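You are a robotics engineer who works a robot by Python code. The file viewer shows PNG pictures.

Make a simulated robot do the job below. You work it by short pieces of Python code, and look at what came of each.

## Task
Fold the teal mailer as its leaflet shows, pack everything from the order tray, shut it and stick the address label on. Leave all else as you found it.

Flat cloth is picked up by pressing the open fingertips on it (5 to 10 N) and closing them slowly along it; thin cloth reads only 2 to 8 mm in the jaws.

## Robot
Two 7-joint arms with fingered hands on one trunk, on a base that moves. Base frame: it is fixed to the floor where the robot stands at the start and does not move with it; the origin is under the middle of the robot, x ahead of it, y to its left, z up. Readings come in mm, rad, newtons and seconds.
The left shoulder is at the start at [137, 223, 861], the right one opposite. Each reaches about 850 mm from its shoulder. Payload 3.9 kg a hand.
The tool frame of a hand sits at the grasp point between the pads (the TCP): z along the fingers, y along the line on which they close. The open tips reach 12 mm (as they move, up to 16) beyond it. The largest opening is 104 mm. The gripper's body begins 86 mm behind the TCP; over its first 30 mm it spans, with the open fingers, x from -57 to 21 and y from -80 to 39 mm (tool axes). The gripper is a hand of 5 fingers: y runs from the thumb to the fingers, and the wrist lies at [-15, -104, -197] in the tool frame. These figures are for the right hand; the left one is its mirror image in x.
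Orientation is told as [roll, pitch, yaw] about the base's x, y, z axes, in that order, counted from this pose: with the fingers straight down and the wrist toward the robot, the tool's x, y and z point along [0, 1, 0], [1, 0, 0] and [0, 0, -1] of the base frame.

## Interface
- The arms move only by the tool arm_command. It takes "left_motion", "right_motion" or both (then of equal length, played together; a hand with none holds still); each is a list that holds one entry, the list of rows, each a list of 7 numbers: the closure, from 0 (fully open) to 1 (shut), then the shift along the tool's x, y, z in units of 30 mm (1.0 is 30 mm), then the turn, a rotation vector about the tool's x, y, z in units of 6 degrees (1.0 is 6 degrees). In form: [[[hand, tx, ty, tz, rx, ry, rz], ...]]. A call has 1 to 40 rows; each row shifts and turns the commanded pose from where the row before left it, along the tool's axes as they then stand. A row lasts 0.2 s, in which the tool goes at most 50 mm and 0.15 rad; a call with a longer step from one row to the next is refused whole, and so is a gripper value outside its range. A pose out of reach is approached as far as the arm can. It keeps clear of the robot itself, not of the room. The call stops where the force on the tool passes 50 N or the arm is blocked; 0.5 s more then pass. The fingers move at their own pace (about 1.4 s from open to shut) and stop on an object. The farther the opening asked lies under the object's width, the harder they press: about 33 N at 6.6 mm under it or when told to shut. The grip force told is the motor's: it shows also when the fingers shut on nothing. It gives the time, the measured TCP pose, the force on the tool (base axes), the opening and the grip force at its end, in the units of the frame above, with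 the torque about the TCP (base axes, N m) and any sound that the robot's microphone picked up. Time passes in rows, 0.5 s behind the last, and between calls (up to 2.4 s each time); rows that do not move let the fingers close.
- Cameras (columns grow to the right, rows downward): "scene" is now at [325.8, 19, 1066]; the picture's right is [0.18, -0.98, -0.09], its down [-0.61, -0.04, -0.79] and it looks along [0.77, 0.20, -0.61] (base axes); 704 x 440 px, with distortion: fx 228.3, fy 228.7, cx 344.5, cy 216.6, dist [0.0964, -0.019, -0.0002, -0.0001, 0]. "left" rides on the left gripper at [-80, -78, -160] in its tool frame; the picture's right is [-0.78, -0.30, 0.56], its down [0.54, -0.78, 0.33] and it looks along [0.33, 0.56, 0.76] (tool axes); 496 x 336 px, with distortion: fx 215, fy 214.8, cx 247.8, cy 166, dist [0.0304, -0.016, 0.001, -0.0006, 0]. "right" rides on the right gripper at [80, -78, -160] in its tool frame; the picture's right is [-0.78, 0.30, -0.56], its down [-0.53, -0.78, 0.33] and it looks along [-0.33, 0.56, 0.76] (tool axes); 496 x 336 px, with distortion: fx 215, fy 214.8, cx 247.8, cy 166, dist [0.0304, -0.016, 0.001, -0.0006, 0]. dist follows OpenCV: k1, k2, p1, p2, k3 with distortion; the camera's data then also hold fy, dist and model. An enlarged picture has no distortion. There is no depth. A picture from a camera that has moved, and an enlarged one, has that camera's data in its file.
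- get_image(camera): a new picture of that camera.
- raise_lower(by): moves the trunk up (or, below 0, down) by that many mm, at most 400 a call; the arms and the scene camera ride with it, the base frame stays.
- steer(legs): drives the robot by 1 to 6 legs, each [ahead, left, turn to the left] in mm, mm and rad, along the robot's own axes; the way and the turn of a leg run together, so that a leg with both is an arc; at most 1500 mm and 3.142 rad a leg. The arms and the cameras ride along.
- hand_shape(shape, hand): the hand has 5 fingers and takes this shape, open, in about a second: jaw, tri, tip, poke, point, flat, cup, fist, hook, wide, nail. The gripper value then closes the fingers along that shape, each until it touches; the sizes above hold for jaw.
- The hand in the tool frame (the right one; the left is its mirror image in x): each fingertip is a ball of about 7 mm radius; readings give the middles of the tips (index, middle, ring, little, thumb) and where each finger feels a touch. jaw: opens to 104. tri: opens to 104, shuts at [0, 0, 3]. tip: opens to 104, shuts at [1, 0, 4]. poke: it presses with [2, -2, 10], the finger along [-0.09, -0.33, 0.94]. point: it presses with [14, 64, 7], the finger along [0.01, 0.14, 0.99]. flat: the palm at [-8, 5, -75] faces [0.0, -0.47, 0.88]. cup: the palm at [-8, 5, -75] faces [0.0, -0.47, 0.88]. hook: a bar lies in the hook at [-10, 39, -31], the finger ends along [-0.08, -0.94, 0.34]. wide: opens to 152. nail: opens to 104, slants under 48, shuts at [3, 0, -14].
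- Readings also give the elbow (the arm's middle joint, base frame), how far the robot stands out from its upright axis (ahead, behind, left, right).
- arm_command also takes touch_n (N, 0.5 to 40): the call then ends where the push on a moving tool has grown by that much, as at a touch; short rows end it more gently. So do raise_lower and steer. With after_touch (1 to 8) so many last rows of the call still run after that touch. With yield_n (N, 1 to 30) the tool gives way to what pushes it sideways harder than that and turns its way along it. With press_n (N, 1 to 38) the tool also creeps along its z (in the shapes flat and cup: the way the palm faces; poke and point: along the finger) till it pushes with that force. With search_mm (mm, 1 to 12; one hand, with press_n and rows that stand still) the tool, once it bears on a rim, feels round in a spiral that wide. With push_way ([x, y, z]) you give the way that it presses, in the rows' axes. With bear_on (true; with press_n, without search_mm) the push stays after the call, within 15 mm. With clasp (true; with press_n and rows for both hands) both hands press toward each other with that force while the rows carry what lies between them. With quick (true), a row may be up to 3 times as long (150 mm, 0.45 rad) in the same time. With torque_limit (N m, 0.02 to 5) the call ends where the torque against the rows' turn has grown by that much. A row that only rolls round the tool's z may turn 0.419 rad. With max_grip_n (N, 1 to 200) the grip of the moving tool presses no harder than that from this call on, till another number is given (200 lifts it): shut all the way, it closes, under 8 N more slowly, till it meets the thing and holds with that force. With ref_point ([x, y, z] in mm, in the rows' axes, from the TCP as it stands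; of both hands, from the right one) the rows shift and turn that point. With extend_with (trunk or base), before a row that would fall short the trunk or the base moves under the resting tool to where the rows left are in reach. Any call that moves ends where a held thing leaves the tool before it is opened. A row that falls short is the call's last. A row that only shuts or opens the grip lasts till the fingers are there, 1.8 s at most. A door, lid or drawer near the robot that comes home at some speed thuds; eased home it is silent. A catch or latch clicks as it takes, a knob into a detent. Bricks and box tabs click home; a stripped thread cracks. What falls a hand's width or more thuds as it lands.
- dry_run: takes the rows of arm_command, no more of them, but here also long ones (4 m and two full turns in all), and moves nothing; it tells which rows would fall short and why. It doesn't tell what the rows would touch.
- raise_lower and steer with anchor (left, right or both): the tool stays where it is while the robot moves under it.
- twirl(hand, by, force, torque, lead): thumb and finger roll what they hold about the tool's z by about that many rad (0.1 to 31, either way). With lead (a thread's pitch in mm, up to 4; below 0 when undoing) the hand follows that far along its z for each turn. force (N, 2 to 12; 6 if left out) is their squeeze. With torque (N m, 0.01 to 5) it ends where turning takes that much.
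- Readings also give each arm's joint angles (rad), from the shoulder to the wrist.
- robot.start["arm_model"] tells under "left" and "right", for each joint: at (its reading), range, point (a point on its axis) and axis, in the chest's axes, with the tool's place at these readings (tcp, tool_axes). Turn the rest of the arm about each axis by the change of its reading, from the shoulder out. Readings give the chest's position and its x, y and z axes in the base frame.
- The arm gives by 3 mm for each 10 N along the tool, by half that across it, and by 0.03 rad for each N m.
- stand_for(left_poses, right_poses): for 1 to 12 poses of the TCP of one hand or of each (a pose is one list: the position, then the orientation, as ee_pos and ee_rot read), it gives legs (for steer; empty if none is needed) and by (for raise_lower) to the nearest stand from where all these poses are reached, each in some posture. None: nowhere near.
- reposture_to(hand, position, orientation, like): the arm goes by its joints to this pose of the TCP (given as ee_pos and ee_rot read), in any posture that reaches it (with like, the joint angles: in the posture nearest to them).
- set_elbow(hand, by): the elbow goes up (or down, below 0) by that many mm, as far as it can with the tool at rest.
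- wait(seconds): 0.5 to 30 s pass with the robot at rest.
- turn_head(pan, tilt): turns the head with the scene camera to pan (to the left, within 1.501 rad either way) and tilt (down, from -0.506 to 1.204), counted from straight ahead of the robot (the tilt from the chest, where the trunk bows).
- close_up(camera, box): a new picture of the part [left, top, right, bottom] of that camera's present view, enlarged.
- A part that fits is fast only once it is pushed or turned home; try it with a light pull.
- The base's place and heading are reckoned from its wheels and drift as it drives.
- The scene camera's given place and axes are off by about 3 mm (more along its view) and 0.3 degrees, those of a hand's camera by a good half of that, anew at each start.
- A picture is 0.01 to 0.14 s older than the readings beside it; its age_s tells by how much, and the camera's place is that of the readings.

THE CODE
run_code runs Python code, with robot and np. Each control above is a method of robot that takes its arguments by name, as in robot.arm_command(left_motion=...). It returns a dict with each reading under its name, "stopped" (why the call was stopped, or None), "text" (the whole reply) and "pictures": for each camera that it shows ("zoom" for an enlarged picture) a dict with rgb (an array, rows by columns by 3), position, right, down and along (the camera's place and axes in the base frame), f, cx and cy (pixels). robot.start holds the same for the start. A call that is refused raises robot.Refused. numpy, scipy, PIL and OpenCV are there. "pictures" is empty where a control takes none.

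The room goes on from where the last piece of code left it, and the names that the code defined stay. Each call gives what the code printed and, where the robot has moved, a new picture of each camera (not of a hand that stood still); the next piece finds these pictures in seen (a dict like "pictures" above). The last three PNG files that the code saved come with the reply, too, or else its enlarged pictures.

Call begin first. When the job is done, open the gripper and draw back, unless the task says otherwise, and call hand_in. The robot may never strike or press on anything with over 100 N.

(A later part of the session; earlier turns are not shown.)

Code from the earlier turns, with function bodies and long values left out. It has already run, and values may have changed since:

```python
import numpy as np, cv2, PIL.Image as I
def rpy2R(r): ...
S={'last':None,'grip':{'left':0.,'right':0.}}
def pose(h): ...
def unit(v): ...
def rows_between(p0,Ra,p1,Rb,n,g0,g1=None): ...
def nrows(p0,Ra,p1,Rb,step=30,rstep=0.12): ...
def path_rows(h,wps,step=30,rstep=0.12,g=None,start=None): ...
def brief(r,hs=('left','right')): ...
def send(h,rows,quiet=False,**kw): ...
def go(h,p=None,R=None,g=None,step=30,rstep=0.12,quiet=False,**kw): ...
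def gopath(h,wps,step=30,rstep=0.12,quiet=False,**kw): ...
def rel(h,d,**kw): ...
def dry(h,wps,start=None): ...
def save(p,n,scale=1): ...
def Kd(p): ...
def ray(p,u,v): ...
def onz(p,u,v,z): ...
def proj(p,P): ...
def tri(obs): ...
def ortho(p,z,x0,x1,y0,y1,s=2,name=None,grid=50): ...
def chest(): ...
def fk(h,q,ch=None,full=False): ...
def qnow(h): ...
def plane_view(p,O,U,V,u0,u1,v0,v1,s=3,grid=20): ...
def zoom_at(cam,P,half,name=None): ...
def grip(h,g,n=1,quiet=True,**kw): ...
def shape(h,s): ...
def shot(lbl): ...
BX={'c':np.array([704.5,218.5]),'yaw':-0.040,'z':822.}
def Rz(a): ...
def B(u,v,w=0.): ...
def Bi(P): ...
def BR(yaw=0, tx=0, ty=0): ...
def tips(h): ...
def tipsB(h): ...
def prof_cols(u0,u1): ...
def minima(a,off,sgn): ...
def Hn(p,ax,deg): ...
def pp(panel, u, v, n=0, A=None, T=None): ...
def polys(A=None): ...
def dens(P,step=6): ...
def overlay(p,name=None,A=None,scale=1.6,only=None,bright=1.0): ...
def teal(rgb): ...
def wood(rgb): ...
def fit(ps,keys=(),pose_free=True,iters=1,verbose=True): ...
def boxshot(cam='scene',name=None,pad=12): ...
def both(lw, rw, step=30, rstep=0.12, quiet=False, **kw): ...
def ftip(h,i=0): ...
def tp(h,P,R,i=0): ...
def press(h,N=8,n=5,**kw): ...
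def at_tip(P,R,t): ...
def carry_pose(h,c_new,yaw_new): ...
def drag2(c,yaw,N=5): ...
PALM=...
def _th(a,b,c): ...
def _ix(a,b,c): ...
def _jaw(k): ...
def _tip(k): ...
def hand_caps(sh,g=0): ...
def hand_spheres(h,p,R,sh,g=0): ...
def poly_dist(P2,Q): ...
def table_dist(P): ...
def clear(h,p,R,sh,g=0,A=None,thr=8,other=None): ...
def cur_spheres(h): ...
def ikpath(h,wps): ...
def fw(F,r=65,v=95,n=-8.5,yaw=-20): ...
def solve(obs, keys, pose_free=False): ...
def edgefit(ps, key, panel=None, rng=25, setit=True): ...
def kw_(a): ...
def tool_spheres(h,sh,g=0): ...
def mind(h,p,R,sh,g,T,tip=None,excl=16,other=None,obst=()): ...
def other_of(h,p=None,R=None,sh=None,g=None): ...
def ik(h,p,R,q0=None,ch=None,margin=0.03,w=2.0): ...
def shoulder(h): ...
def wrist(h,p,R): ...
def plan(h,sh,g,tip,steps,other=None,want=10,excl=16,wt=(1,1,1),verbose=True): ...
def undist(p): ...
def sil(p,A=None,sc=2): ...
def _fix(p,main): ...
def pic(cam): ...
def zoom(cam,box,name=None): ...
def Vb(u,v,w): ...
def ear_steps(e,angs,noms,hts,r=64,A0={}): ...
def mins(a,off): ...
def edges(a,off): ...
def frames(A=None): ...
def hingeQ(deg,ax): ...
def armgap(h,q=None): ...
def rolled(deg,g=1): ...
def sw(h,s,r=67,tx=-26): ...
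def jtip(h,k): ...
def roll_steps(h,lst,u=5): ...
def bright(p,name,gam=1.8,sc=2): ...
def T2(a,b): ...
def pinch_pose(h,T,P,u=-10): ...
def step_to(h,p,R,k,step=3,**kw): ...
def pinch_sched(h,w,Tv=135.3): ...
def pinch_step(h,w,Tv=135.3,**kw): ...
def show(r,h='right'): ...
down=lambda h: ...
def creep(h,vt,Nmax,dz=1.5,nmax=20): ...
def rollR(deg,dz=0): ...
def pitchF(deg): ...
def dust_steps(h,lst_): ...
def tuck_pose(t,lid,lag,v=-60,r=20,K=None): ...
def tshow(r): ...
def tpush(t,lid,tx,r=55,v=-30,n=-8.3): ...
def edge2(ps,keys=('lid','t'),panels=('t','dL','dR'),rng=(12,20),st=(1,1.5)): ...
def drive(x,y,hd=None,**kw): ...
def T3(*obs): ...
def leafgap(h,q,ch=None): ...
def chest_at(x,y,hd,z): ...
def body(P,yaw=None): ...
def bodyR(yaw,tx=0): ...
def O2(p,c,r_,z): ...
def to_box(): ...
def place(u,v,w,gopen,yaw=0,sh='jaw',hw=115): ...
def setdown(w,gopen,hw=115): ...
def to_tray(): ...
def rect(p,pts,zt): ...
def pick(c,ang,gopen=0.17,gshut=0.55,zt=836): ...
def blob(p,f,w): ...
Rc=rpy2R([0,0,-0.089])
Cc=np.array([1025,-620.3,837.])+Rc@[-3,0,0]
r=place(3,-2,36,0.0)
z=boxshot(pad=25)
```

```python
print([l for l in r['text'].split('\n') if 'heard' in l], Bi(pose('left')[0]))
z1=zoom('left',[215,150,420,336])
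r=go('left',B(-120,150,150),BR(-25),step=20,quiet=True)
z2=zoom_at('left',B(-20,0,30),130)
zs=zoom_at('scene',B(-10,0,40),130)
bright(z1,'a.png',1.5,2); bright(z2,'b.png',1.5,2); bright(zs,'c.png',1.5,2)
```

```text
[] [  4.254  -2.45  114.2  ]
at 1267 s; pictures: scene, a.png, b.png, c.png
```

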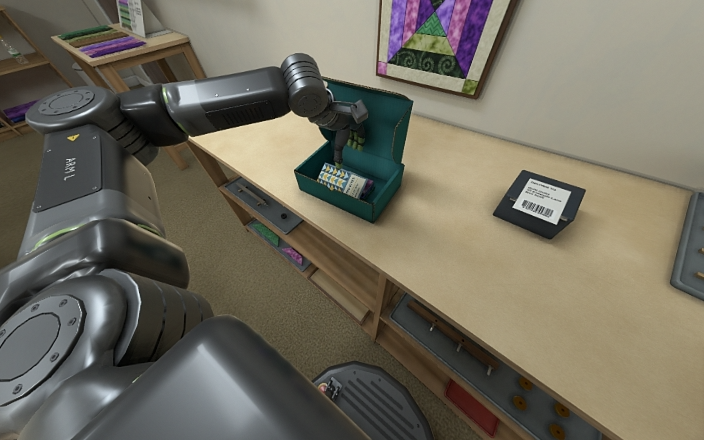

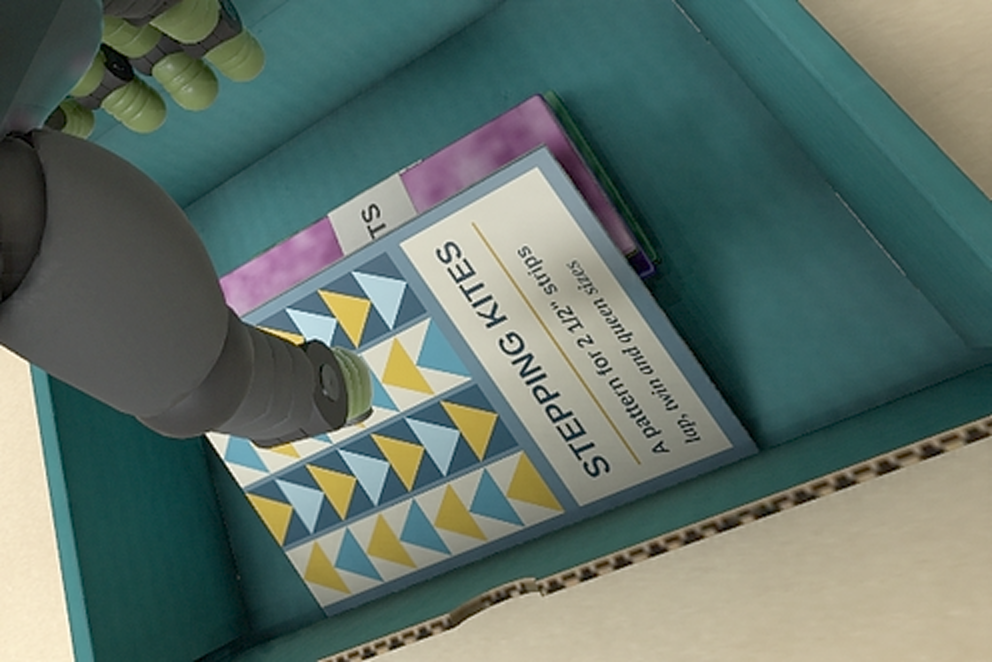

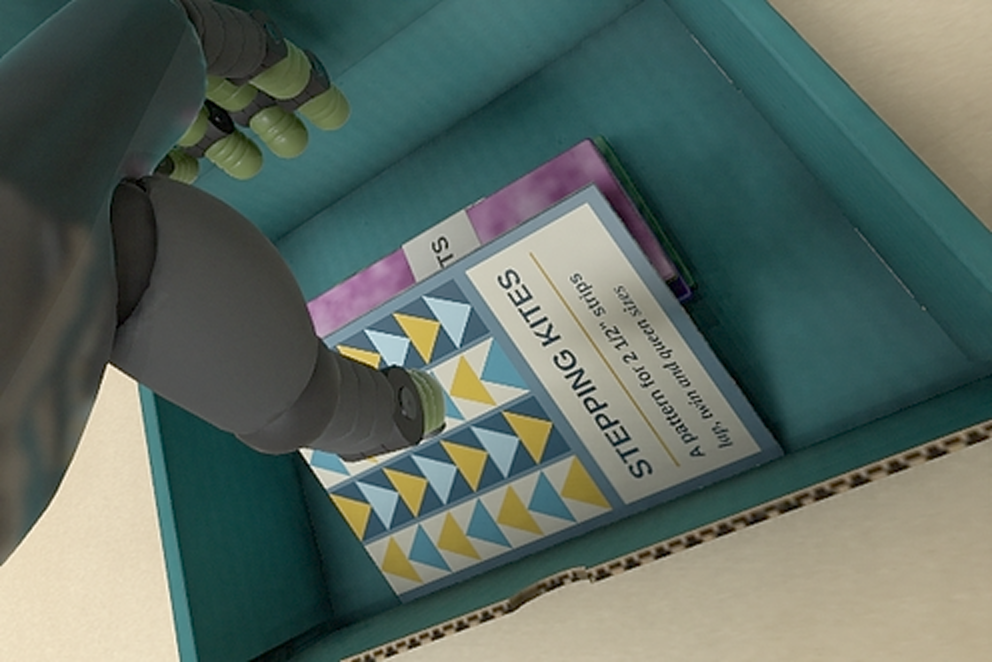

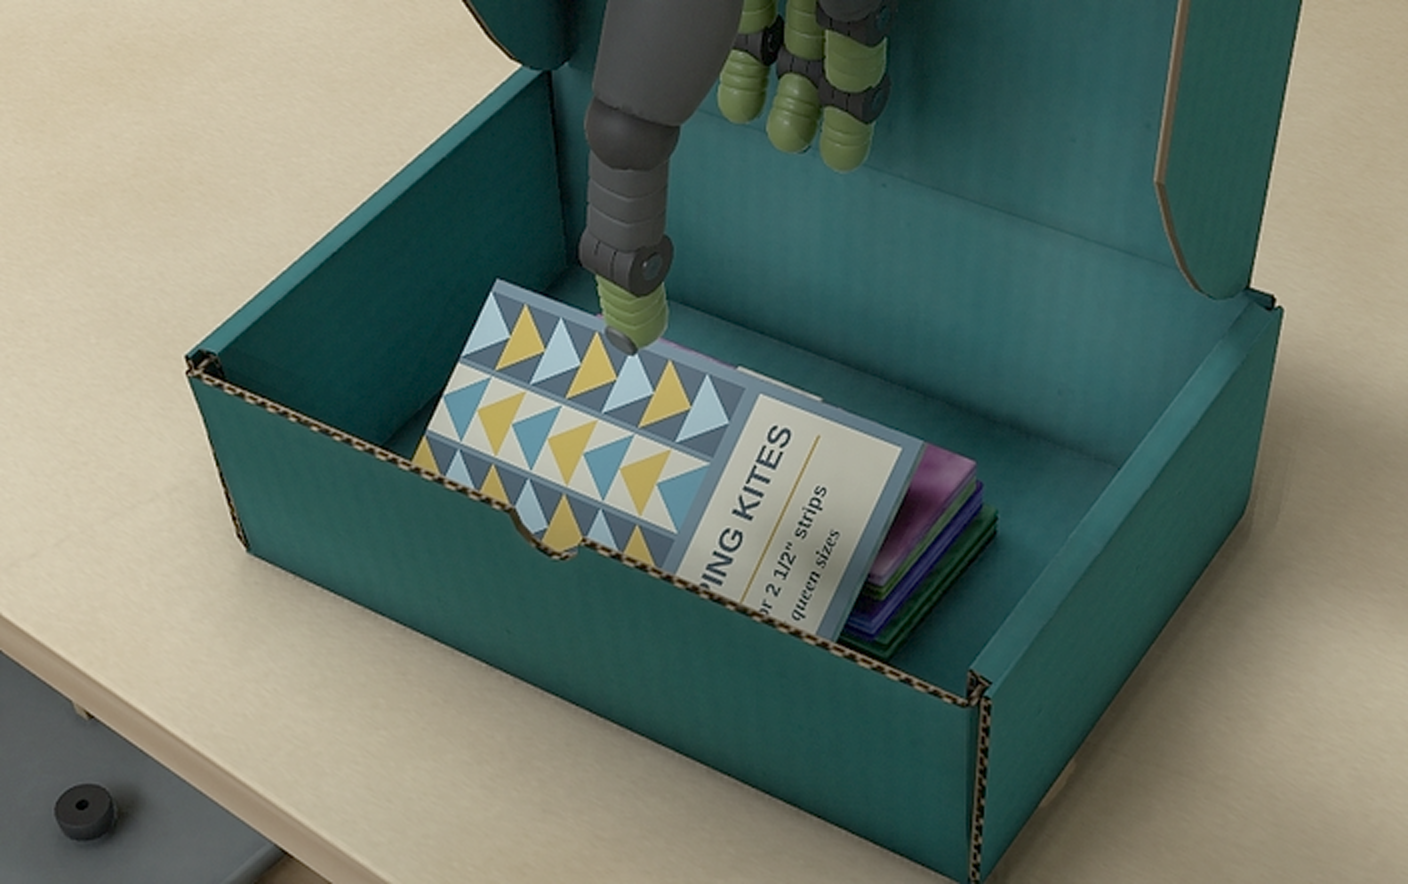

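```python
print(r['stopped'], Bi(pose('left')[0]))
zb=boxshot(pad=25); fit([zb,undist(pic('left'))],[])
print(Bi(T3((z1,546,146),(zs,921,441))[0]),T3((z1,546,146),(zs,921,441))[1])
print('foot',Bi(O2(z1,760,452,826.5)),Bi(O2(z1,329,616,826.5)))
print('back-left', [np.round(Bi(O2(zs,498,279,822+w)),1) for w in (56,60,64)])
print('accents back-right',Bi(T3((z1,539,94),(zs,975,460))[0]),'green back-right',Bi(T3((z1,552,91),(zs,996,512))[0]),'accents front-right',Bi(T3((z1,641,247),(zs,879,584))[0]))
```

```text
stopped in row 1 (left hand): the held thing left the tool; the commanded pose is now the measured one [  4.553  -2.475 113.9  ]
fit c [688.865 233.248] yaw 0.1056 {} score 0.904
[ -2.141 -62.269  59.4  ] [0.3 0.3]
foot [-84.198 -61.314   4.5  ] [-81.585  81.909   4.5  ]
back-left [array([ 3.2, 85.2, 56. ]), array([-0.8, 81.7, 60. ]), array([-4.6, 78.3, 64. ])]
accents back-right [ 21.77  -67.218  35.5  ] green back-right [ 31.734 -69.983   7.9  ] accents front-right [-30.812 -66.169  31.3  ]
at 1267 s; pictures: 1271_zoom.png
```

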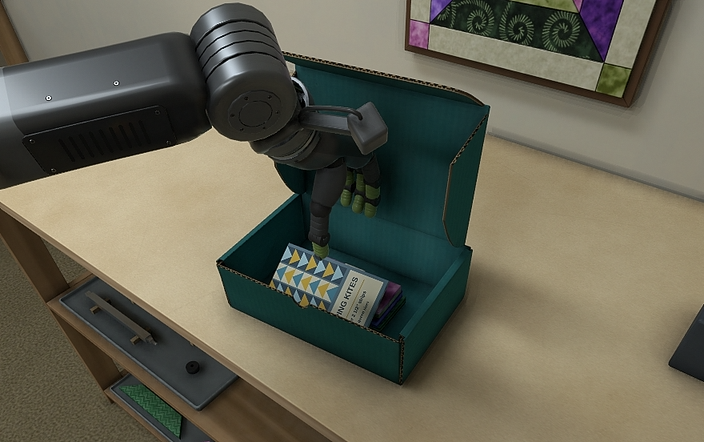

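```python
BX['c']=np.array([688.3,231.5]); BX['yaw']=0.087
r=grip('left',0.3,3); print(r['stopped'],r['left_width'])
r=go('left',B(-90,20,150),BR(0),step=20,quiet=True); print(r['stopped'])
_hc=hand_caps
def hand_caps(sh,g=0):
    if sh!='wide': return _hc(sh,g)
    return dict(index=_ix((6,66,-52),(6,80,-31),(6,81,-14.5)),thumb=_th((3,-58,-58),(1,-76,-33),(-1,-82,-14)),
      rest=[([(-11,33,-83),(-11,76,-54),(-11,86,-28),(-11,79.4,-11)],7.5),([(-28,30,-84),(-28,70,-55),(-28,82,-30),(-28.6,78.4,-13.5)],7.5),([(-45,25,-86),(-45,55,-65),(-46,68,-45),(-46,71,-30)],7.5)],palm=PALM)
def cardpt(s,v,n=0,sl=34.4):
    a=np.radians(sl); return B(-79.4+s*np.cos(a)-n*np.sin(a),v,2.3+s*np.sin(a)+n*np.cos(a))
def endpose(P,lean,tx=0):
    R=hingeQ(-lean,(0,1,0))@BR(-90,tx); return P-R@np.array([0,0,-13.]),R
for s_,v,n,lean,tx in [(60,12,45,28,-6),(60,12,0,28,-6),(60,0,0,28,0),(92,0,8,18,0)]:
    P,R=endpose(cardpt(s_,v,n),lean,tx); q,e,er=ik('left',P,R)
    print(np.round(Bi(P)),np.round(Bi(wrist('left',P,R))),clear('left',P,R,'wide',thr=12),np.round(q,1),round(e,1))
```

```text
None 105.8
None
[-49.  11.  62.] [-123.  135.  232.] [] [ 1.4  1.4 -1.5  1.7  2.3 -0.9 -1.8] 0.1
[-24.  11.  25.] [-97. 135. 195.] [] [ 1.2  1.3 -1.3  1.6  2.2 -0.9 -1.8] 0.1
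[-24.   0.  25.] [-103.  104.  206.] [] [ 1.3  1.3 -1.4  1.7  2.1 -0.8 -1.6] 0.1
[-4.  0. 49.] [-51. 104. 241.] [] [ 1.4  1.2 -1.3  1.5  2.  -1.1 -1.5] 0.0
at 1271 s; pictures: scene, left
```

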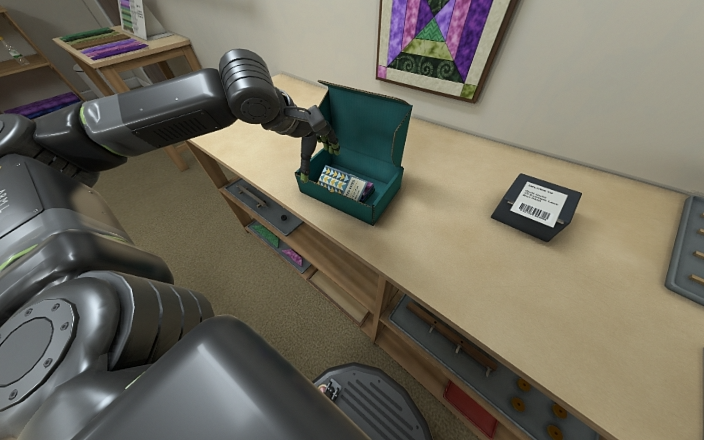

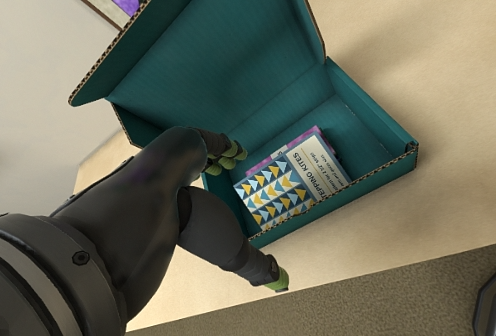

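```python
P,R=endpose(cardpt(60,14,85),28,-6)
r=go('left',P+[0,0,15],R,step=15,rstep=0.1,quiet=True)
r=grip('left',0,4); print(r['left_fingertips'],r['left_width'])
P,R=endpose(cardpt(60,14,32),28,-6)
r=go('left',P,R,step=10,touch_n=2.5,quiet=True); print(r['stopped']); print(np.round(tipsB('left'),1))
z1=zoom('left',[150,60,420,336]); zs=zoom_at('scene',B(-10,0,50),130)
def mark(p,Ps,name,gam=1.4):
    im=cv2.resize(np.clip(255*(p['rgb']/255.)**(1/gam),0,255).astype('u1'),None,fx=2,fy=2,interpolation=cv2.INTER_CUBIC)
    for P in Ps:
        u,v=(proj(p,P)[0]+0.5)*2; cv2.circle(im,(int(u),int(v)),3,(255,0,0),-1)
    I.fromarray(im).save(name)
CP=[cardpt(s_,v,2.75) for s_ in (0,98) for v in (-61,82.5)]
mark(z1,CP,'a.png'); mark(zs,CP,'b.png')
```

```text
[[-6.0, 83.4, -14.3], [10.7, 83.2, -12.9], [28.7, 82.9, -17.6], [44.8, 75.1, -34.7], [-0.1, -83.4, -14.6]] 150.7
None
[[-55.3 -69.   69.4]
 [-39.9 -68.9  76. ]
 [-26.1 -68.2  88.4]
 [-19.4 -58.7 110.3]
 [-42.4  97.   57.8]]
at 1279 s; pictures: scene, left, a.png, b.png
```

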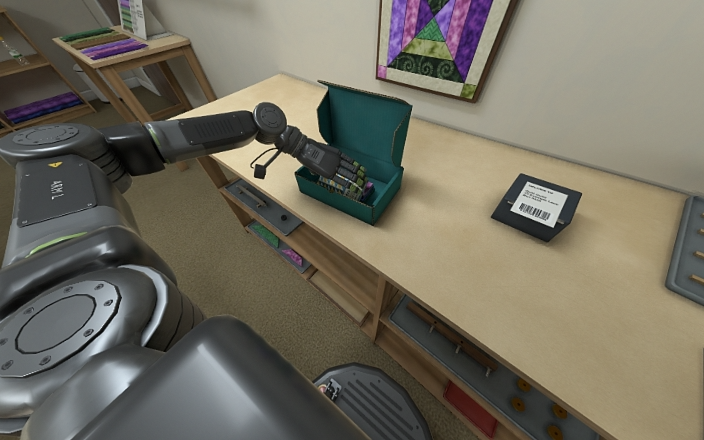

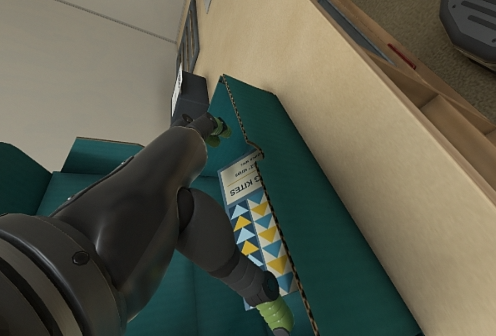

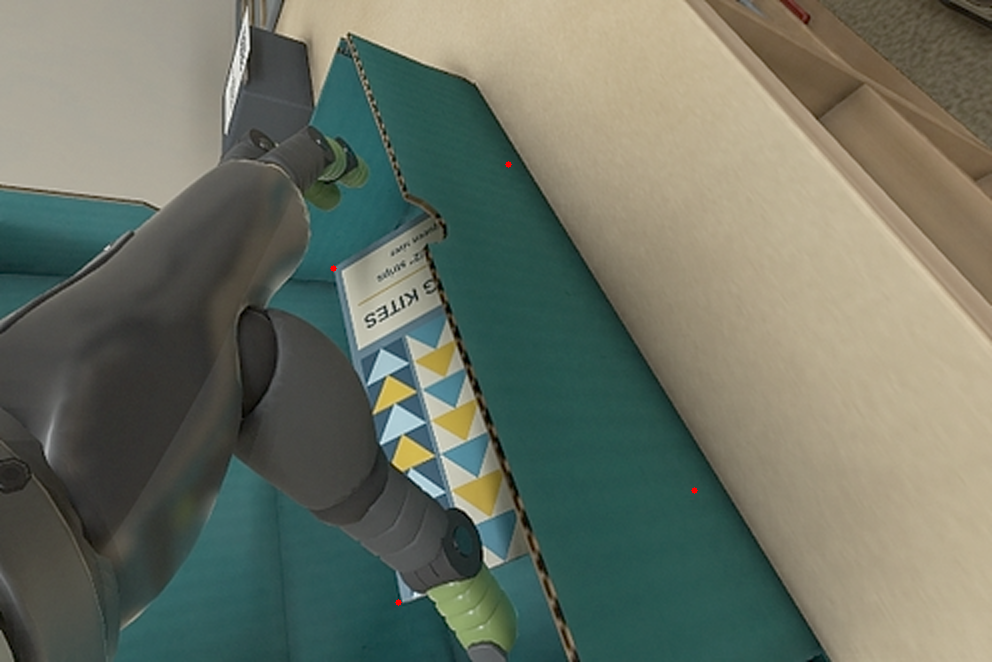

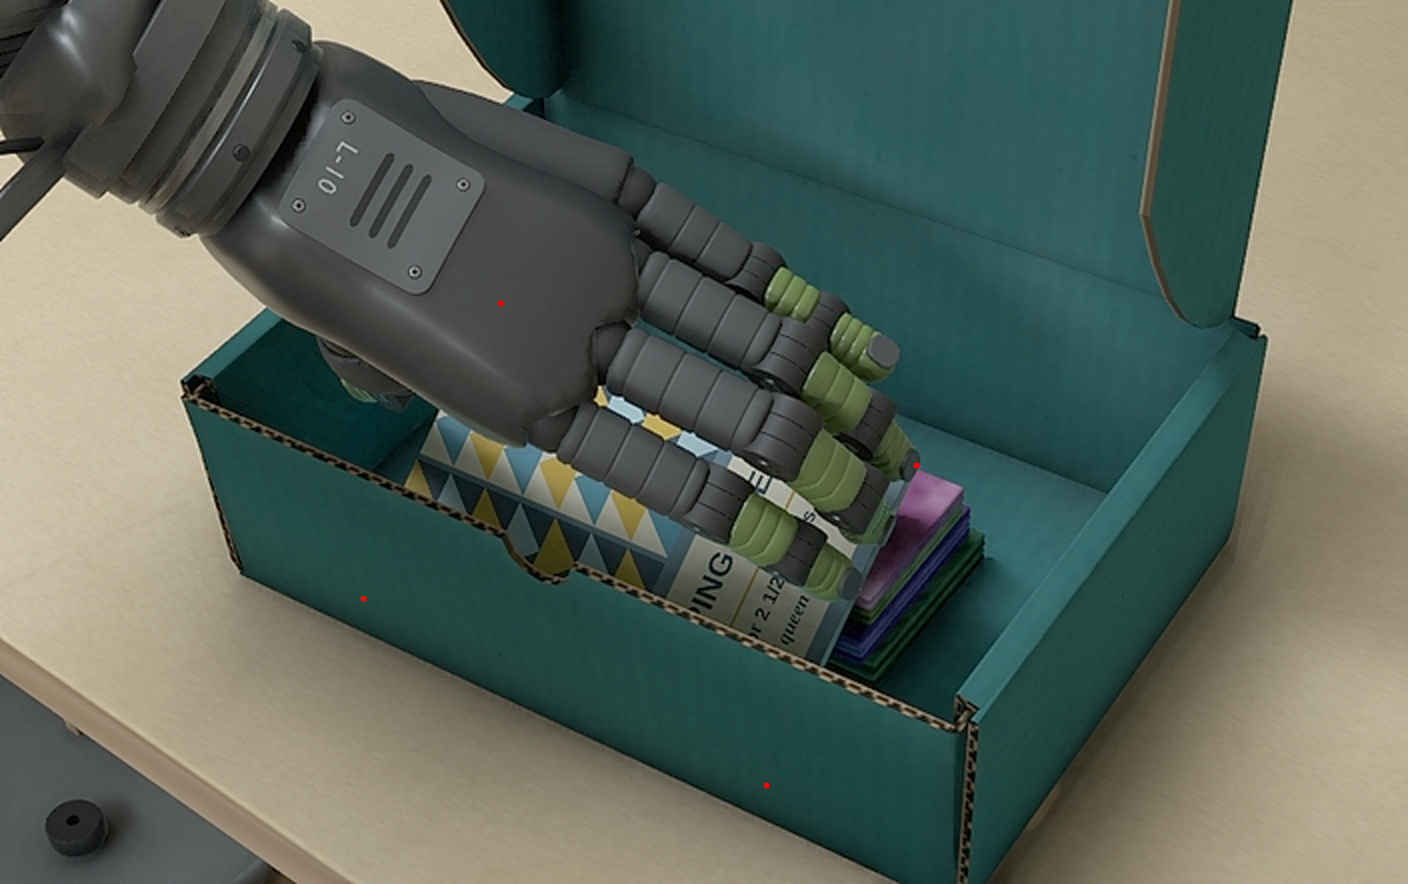

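```python
def cardco(P):
    b=Bi(P); a=np.radians(34.4); d=np.array([b[0]+79.4,b[2]-2.3]); return np.round([d@[np.cos(a),np.sin(a)],b[1],d@[-np.sin(a),np.cos(a)]],1)
def cshow(r): print([cardco(t).tolist() for t in tips('left')[[0,1,2,4]]],r['left_width'],r['left_grasp_force'],np.round(r['left_contact_force'],1),[i for i,x in enumerate(r.get('left_touch') or []) if x],(r['stopped'] or '')[:50])
cshow(r)
P,R=endpose(cardpt(57,14,6.5),28,-6)
r=go('left',P,R,step=5,touch_n=2.5,quiet=True); cshow(r)
P,R=endpose(cardpt(57,-3.5,6.5),28,-6)
r=go('left',P,R,step=2.5,quiet=True); cshow(r)
zs=zoom_at('scene',B(-10,0,50),130); z1=zoom('left',[150,60,420,336])
CP=[cardpt(s_,v,2.75) for s_ in (0,98) for v in (-71.7,71.7)]
mark(z1,CP,'a.png'); mark(zs,CP,'b.png')
```

```text
[[57.8, -69.0, 41.8], [74.2, -68.9, 38.4], [92.6, -68.2, 41.0], [61.9, 97.0, 24.9]] 150.7 0.0 [ 0.4  0.  -0.1] [] 
[[50.9, -69.4, 17.6], [67.3, -69.3, 14.4], [85.7, -68.5, 17.2], [55.2, 98.0, 0.9]] 150.8 0.1 [0.5 0.1 1.3] [4] 
[[51.3, -85.0, 16.1], [67.7, -85.0, 12.8], [86.1, -84.2, 15.3], [56.5, 80.5, -1.7]] 151.2 0.1 [-0.7  1.3  0.2] [4]
at 1283 s; pictures: scene, left, a.png, b.png
```

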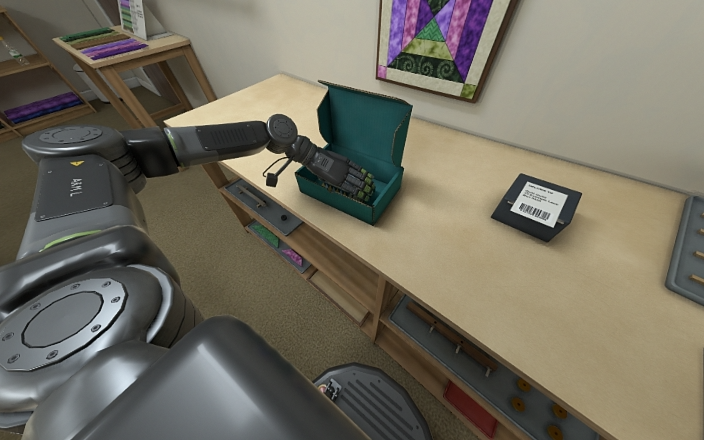

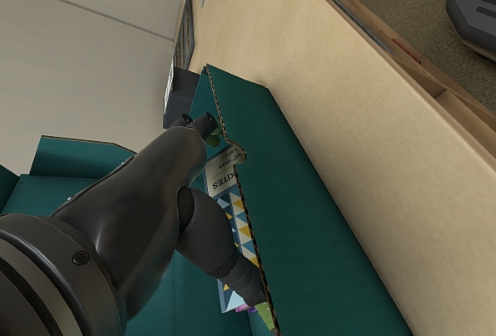

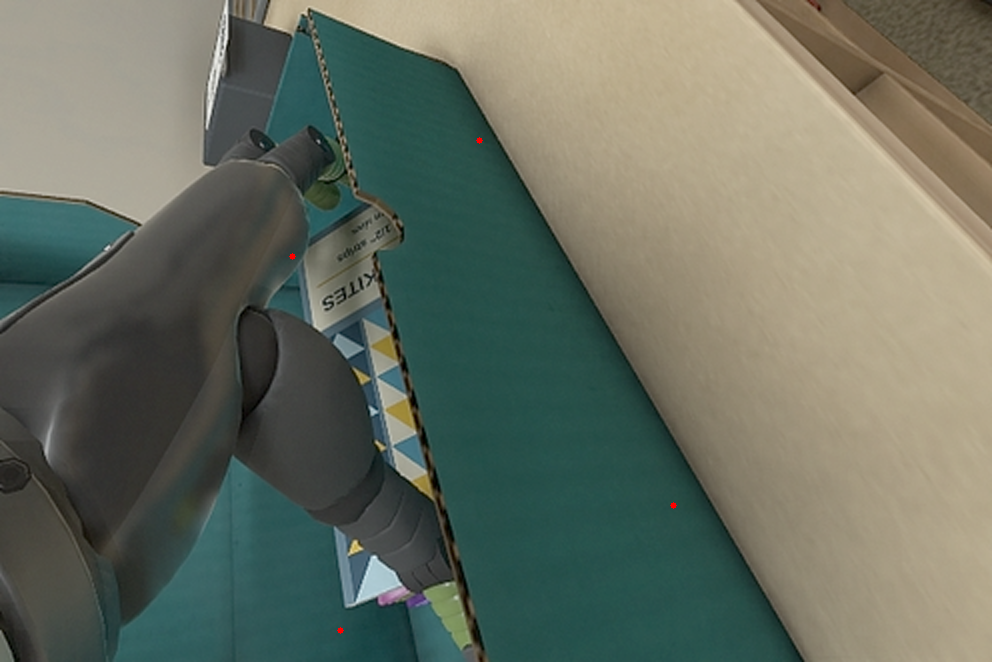

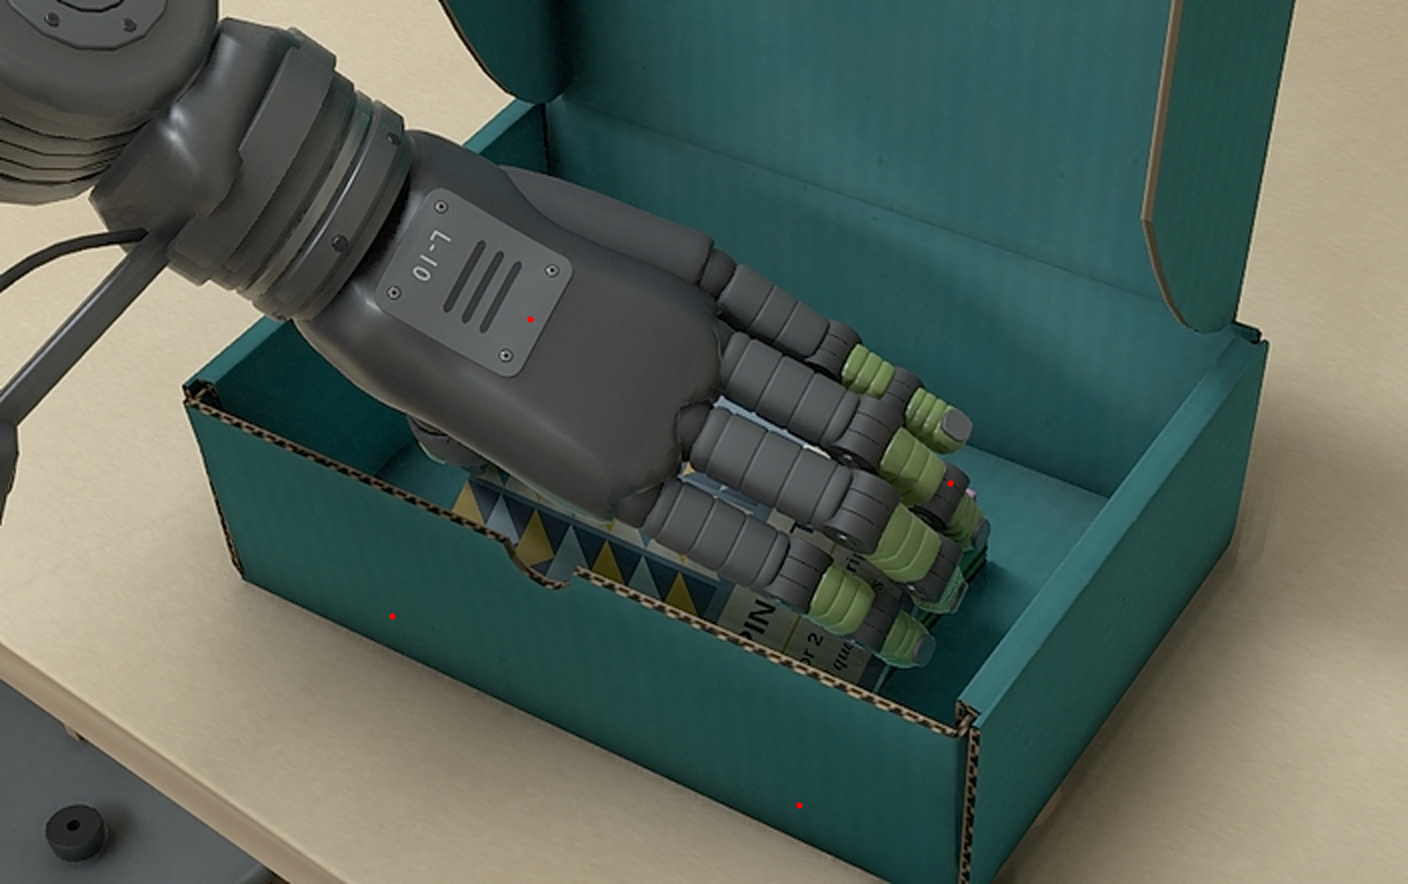

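```python
P,R=endpose(cardpt(57,0,40),28,-6); r=go('left',P,R,step=6,quiet=True); cshow(r)
P,R=endpose(cardpt(57,10,110),28,-6); r=go('left',P,R,step=15,quiet=True)
r=go('left',B(-110,20,150),BR(0,-8),step=20,rstep=0.12,quiet=True)
shape('left','point'); TL=ftip('left')
Rp=BR(-8,-8)
for u,w in ((-13,62),(5,45),(30,45)): print(clear('left',at_tip(B(u,-6,w),Rp,TL),Rp,'point',thr=14))
z1=zoom_at('left',B(-20,0,30),130); zs=zoom_at('scene',B(-10,0,40),130); bright(z1,'a.png',1.4,2); bright(zs,'b.png',1.4,2)
```

```text
[[53.0, -81.6, 52.5], [69.4, -81.5, 49.2], [87.8, -80.7, 51.8], [56.3, 84.0, 34.8]] 151.2 0.0 [-0.1 -0.2  0. ] [] 
[('thumb', 'F', 13.7), ('rest', 'F', 8.7)]
[('thumb', 'F', 8.0), ('rest', 'F', 12.6)]
[]
at 1291 s; pictures: scene, left, a.png, b.png
```

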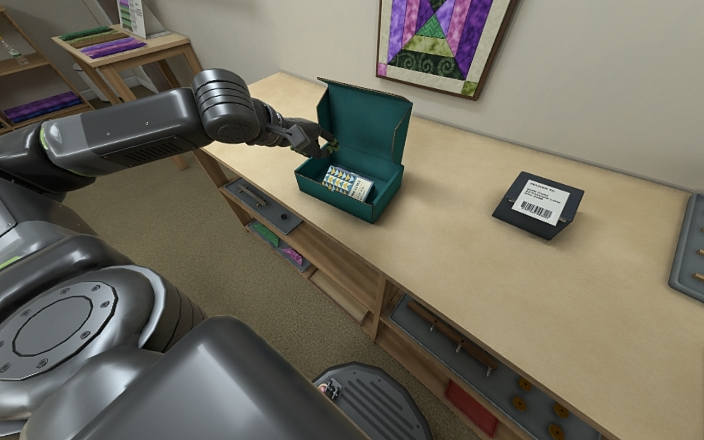

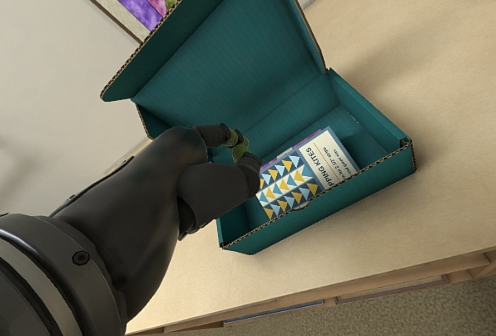

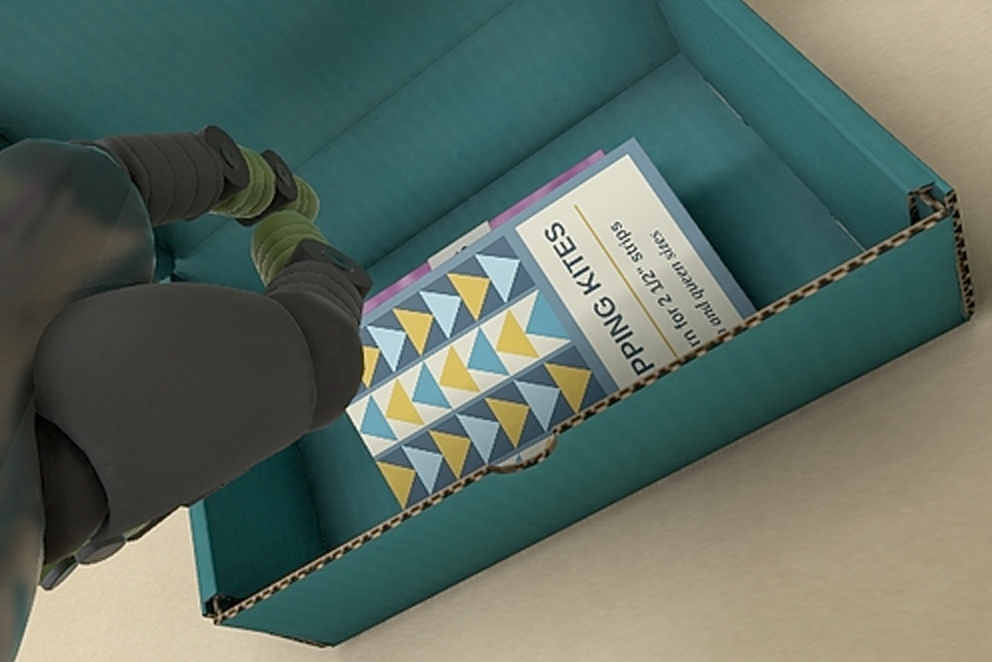

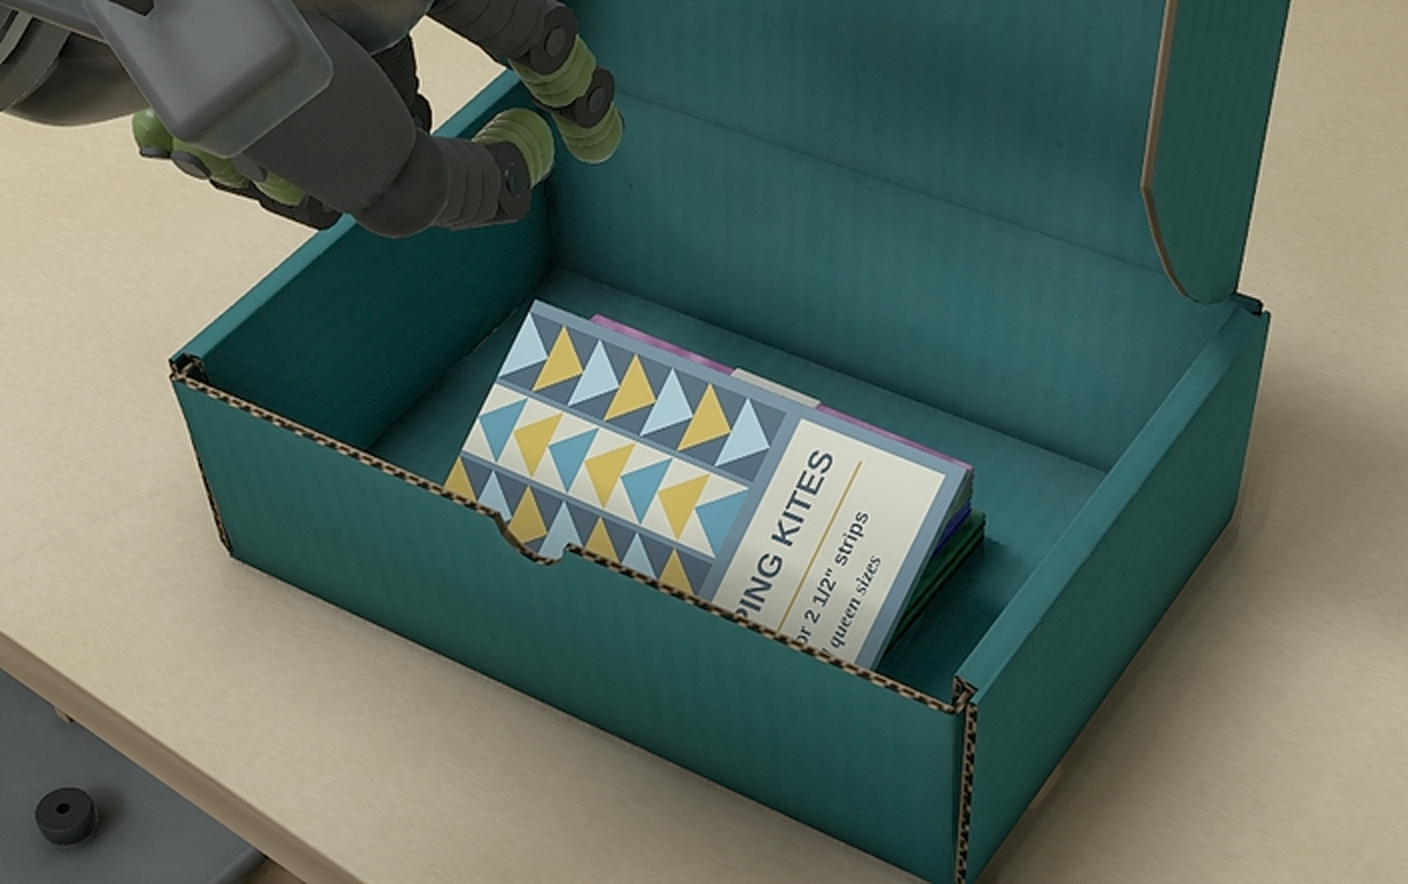

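```python
X=T3((z1,635,137),(zs,960,468)); print('back-right top',Bi(X[0]),X[1]); wtop=Bi(X[0])[2]
print('back-left',Bi(O2(zs,536,299,822+wtop)),'accents',Bi(T3((z1,601,149),(zs,972,465))[0]))
ub=Bi(X[0])[0]
def pshow(r): 
    tc=(r.get('left_touch') or [None]); print(np.round(tipsB('left')[0],1),np.round(Rz(-BX['yaw'])@r['left_contact_force'],1),[i for i,x in enumerate(tc) if x],None if tc[0] is None else np.round(np.array(tc[0])-ftip('left'),1),(r['stopped'] or '')[:40])
def ptip(u,w,v=-6,step=3,**kw):
    r=go('left',at_tip(B(u,v,w),Rp,TL),Rp,step=step,quiet=True,**kw); pshow(r); return r
r=ptip(ub-14,110,step=20); r=ptip(ub-14,wtop+10,step=8)
for u,w in ((ub-12,wtop),(ub-7,wtop-5),(ub-2,wtop-9)): r=ptip(u,w,step=2)
zs=zoom_at('scene',B(-10,0,40),130); bright(zs,'b.png',1.4,1.5); bright(zoom_at('left',B(-20,0,30),130),'a.png',1.4,1.5)
```

```text
back-right top [ -3.039 -77.429  61.8  ] [0.8 0.8]
back-left [-2.409 64.453 61.8  ] accents [ 24.871 -67.015  35.7  ]
[-19.3  -5.1 108.3] [ 0.2 -0.3  0.9] [] None 
[-21.1  -6.1  68.7] [0.2 0.7 0. ] [] None 
[-16.5  -4.3  61. ] [1. 1. 0.] [] None 
[-12.5  -5.5  54.6] [0.1 0.1 0.4] [0] [3.5 7.6 5. ] 
[-9.6 -3.7 53.3] [-0.1  0.1  1.3] [0] [1.9 5.5 6.7]
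at 1298 s; pictures: scene, left, b.png, a.png
```

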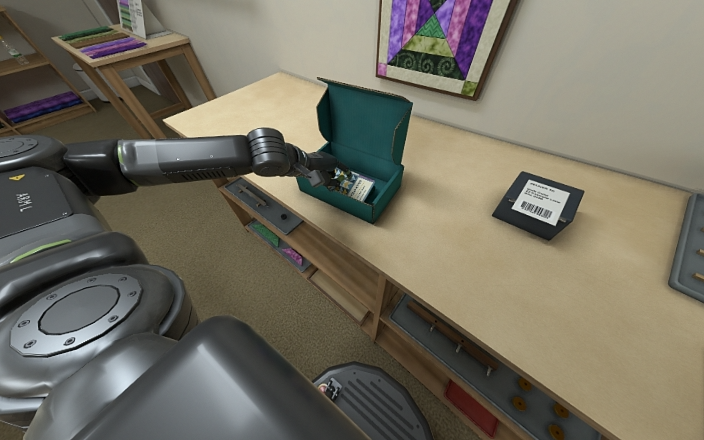

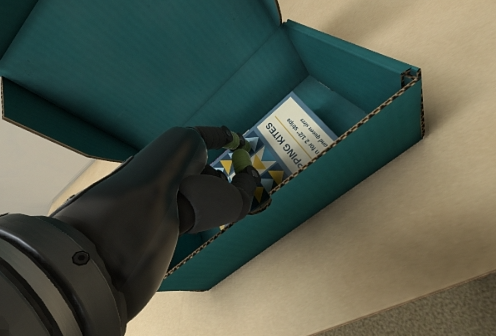

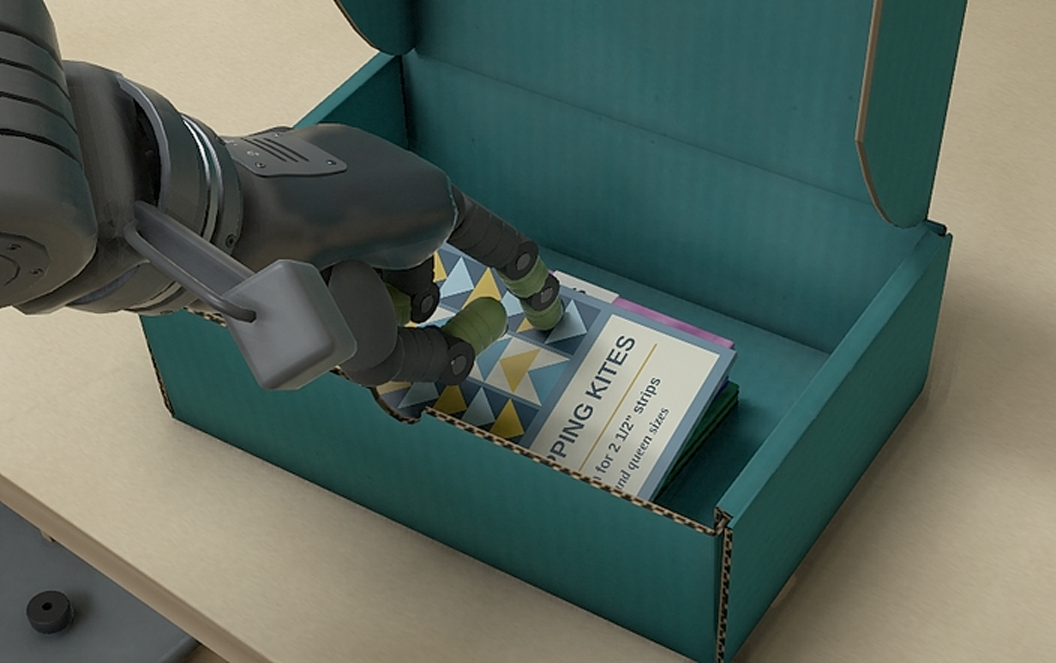

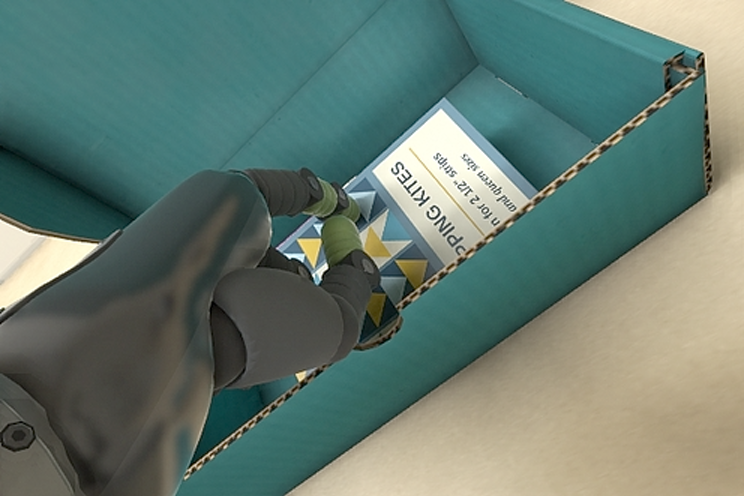

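```python
for u,w in ((-1,50),(2,48),(4,46.5),(5,45)):
    r=ptip(u,w,step=1.5)
    if r['left_contact_force'][2]>3: break
zs=zoom_at('scene',B(-10,0,40),130); bright(zs,'b.png',1.4,2); z1=zoom_at('left',B(-20,0,30),130); bright(z1,'a.png',1.4,2)
```

```text
[-4.6 -6.6 46.1] [0.2 0.8 0.5] [] None 
[-1.2 -6.8 48.2] [ 0.3 -0.4  0.6] [] None 
[ 1.4 -6.  45.7] [-0.7 -0.3 -0.2] [0] [ 0.9 -0.1  5.4] 
[ 5.4 -4.5 46.5] [-0.5  0.   1.6] [0] [-0.3 -0.9  6.2]
at 1303 s; pictures: scene, left, b.png, a.png
```

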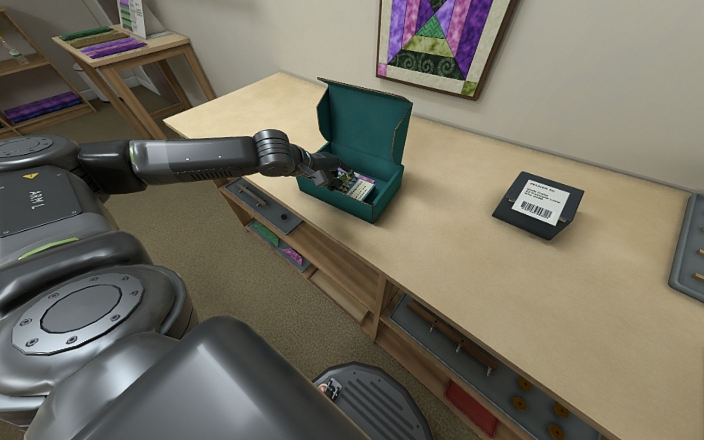

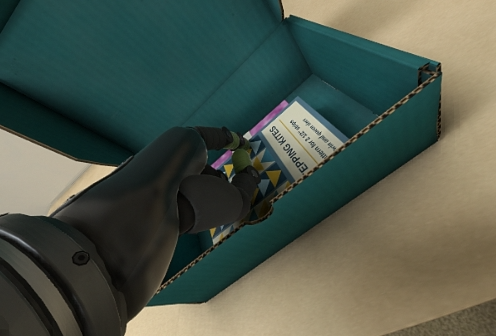

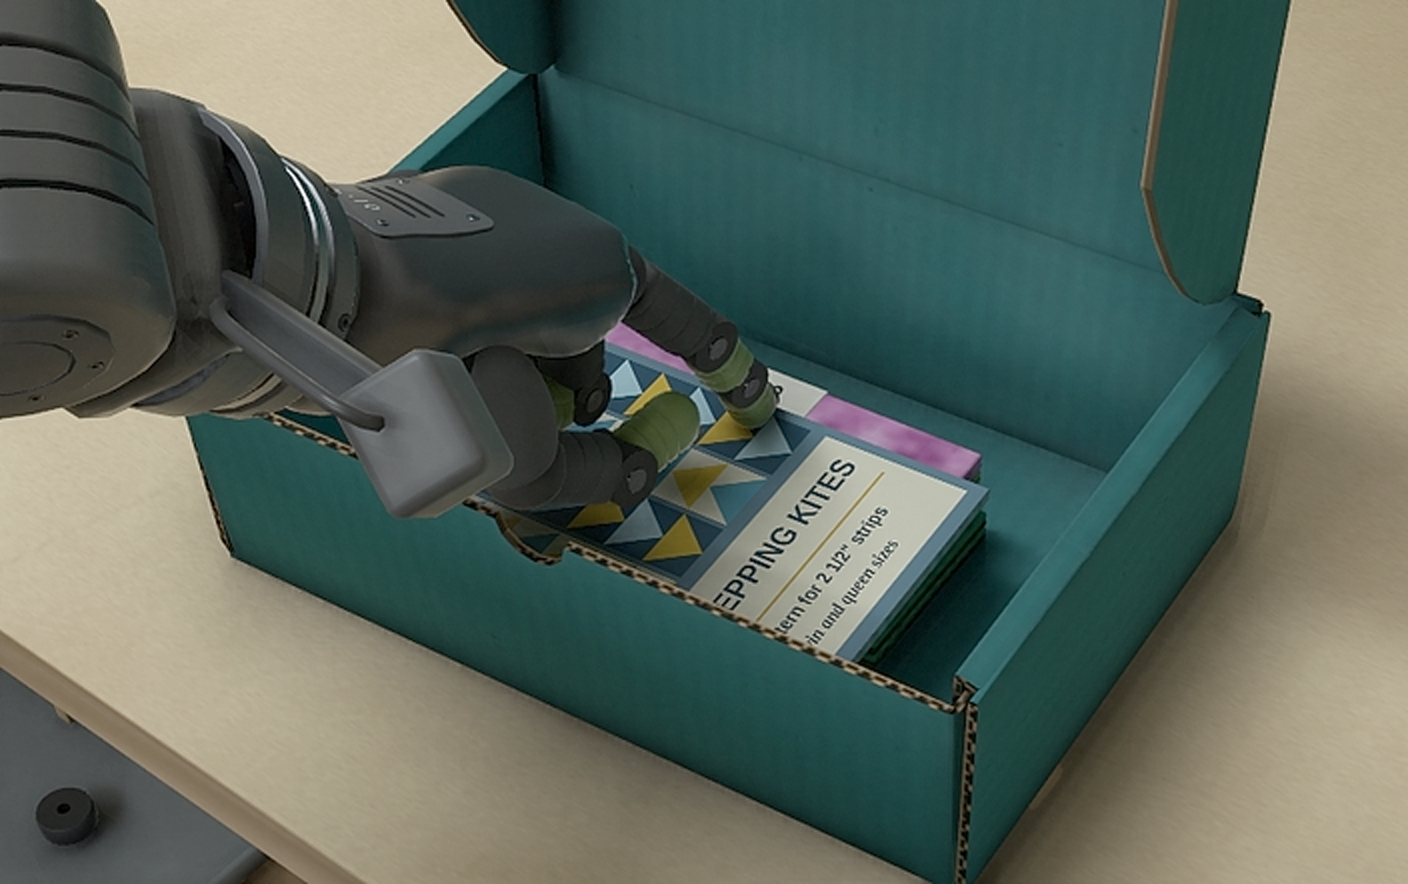

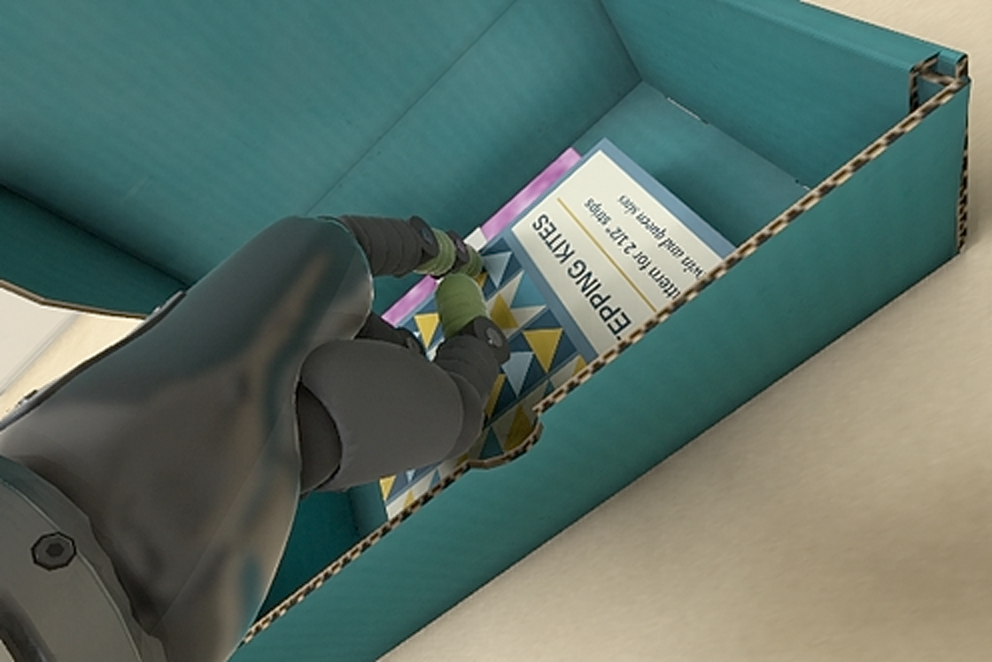

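```python
def drag(du,N):
    p,R=pose('left'); rows=[[0,0,0,0,0,0,0]]*2+rows_between(p,R,p+Vb(du,0,0),R,max(2,int(du/1.5)),0)
    r=send('left',rows,quiet=True,press_n=N,push_way=list(map(float,R.T@[0,0,-1.])),bear_on=True); pshow(r); return r
print('card corner',Bi(O2(zs,989,489,822+40)),'accents',Bi(O2(zs,981,455,822+34.5)),'green',Bi(O2(zs,985,513,822+10)))
zs0=zs
r=drag(7,3.5)
zs=zoom_at('scene',B(-10,0,40),130); bright(zs,'b.png',1.4,2)
```

```text
card corner [ 13.567 -78.074  40.   ] accents [ 30.221 -66.678  34.5  ] green [ 32.923 -67.918  10.   ]
[ 6.7 -5.8 46. ] [-1.8 -0.8  3.7] [0] [-0.2 -0.7  4.7]
at 1304 s; pictures: scene, left, b.png
```

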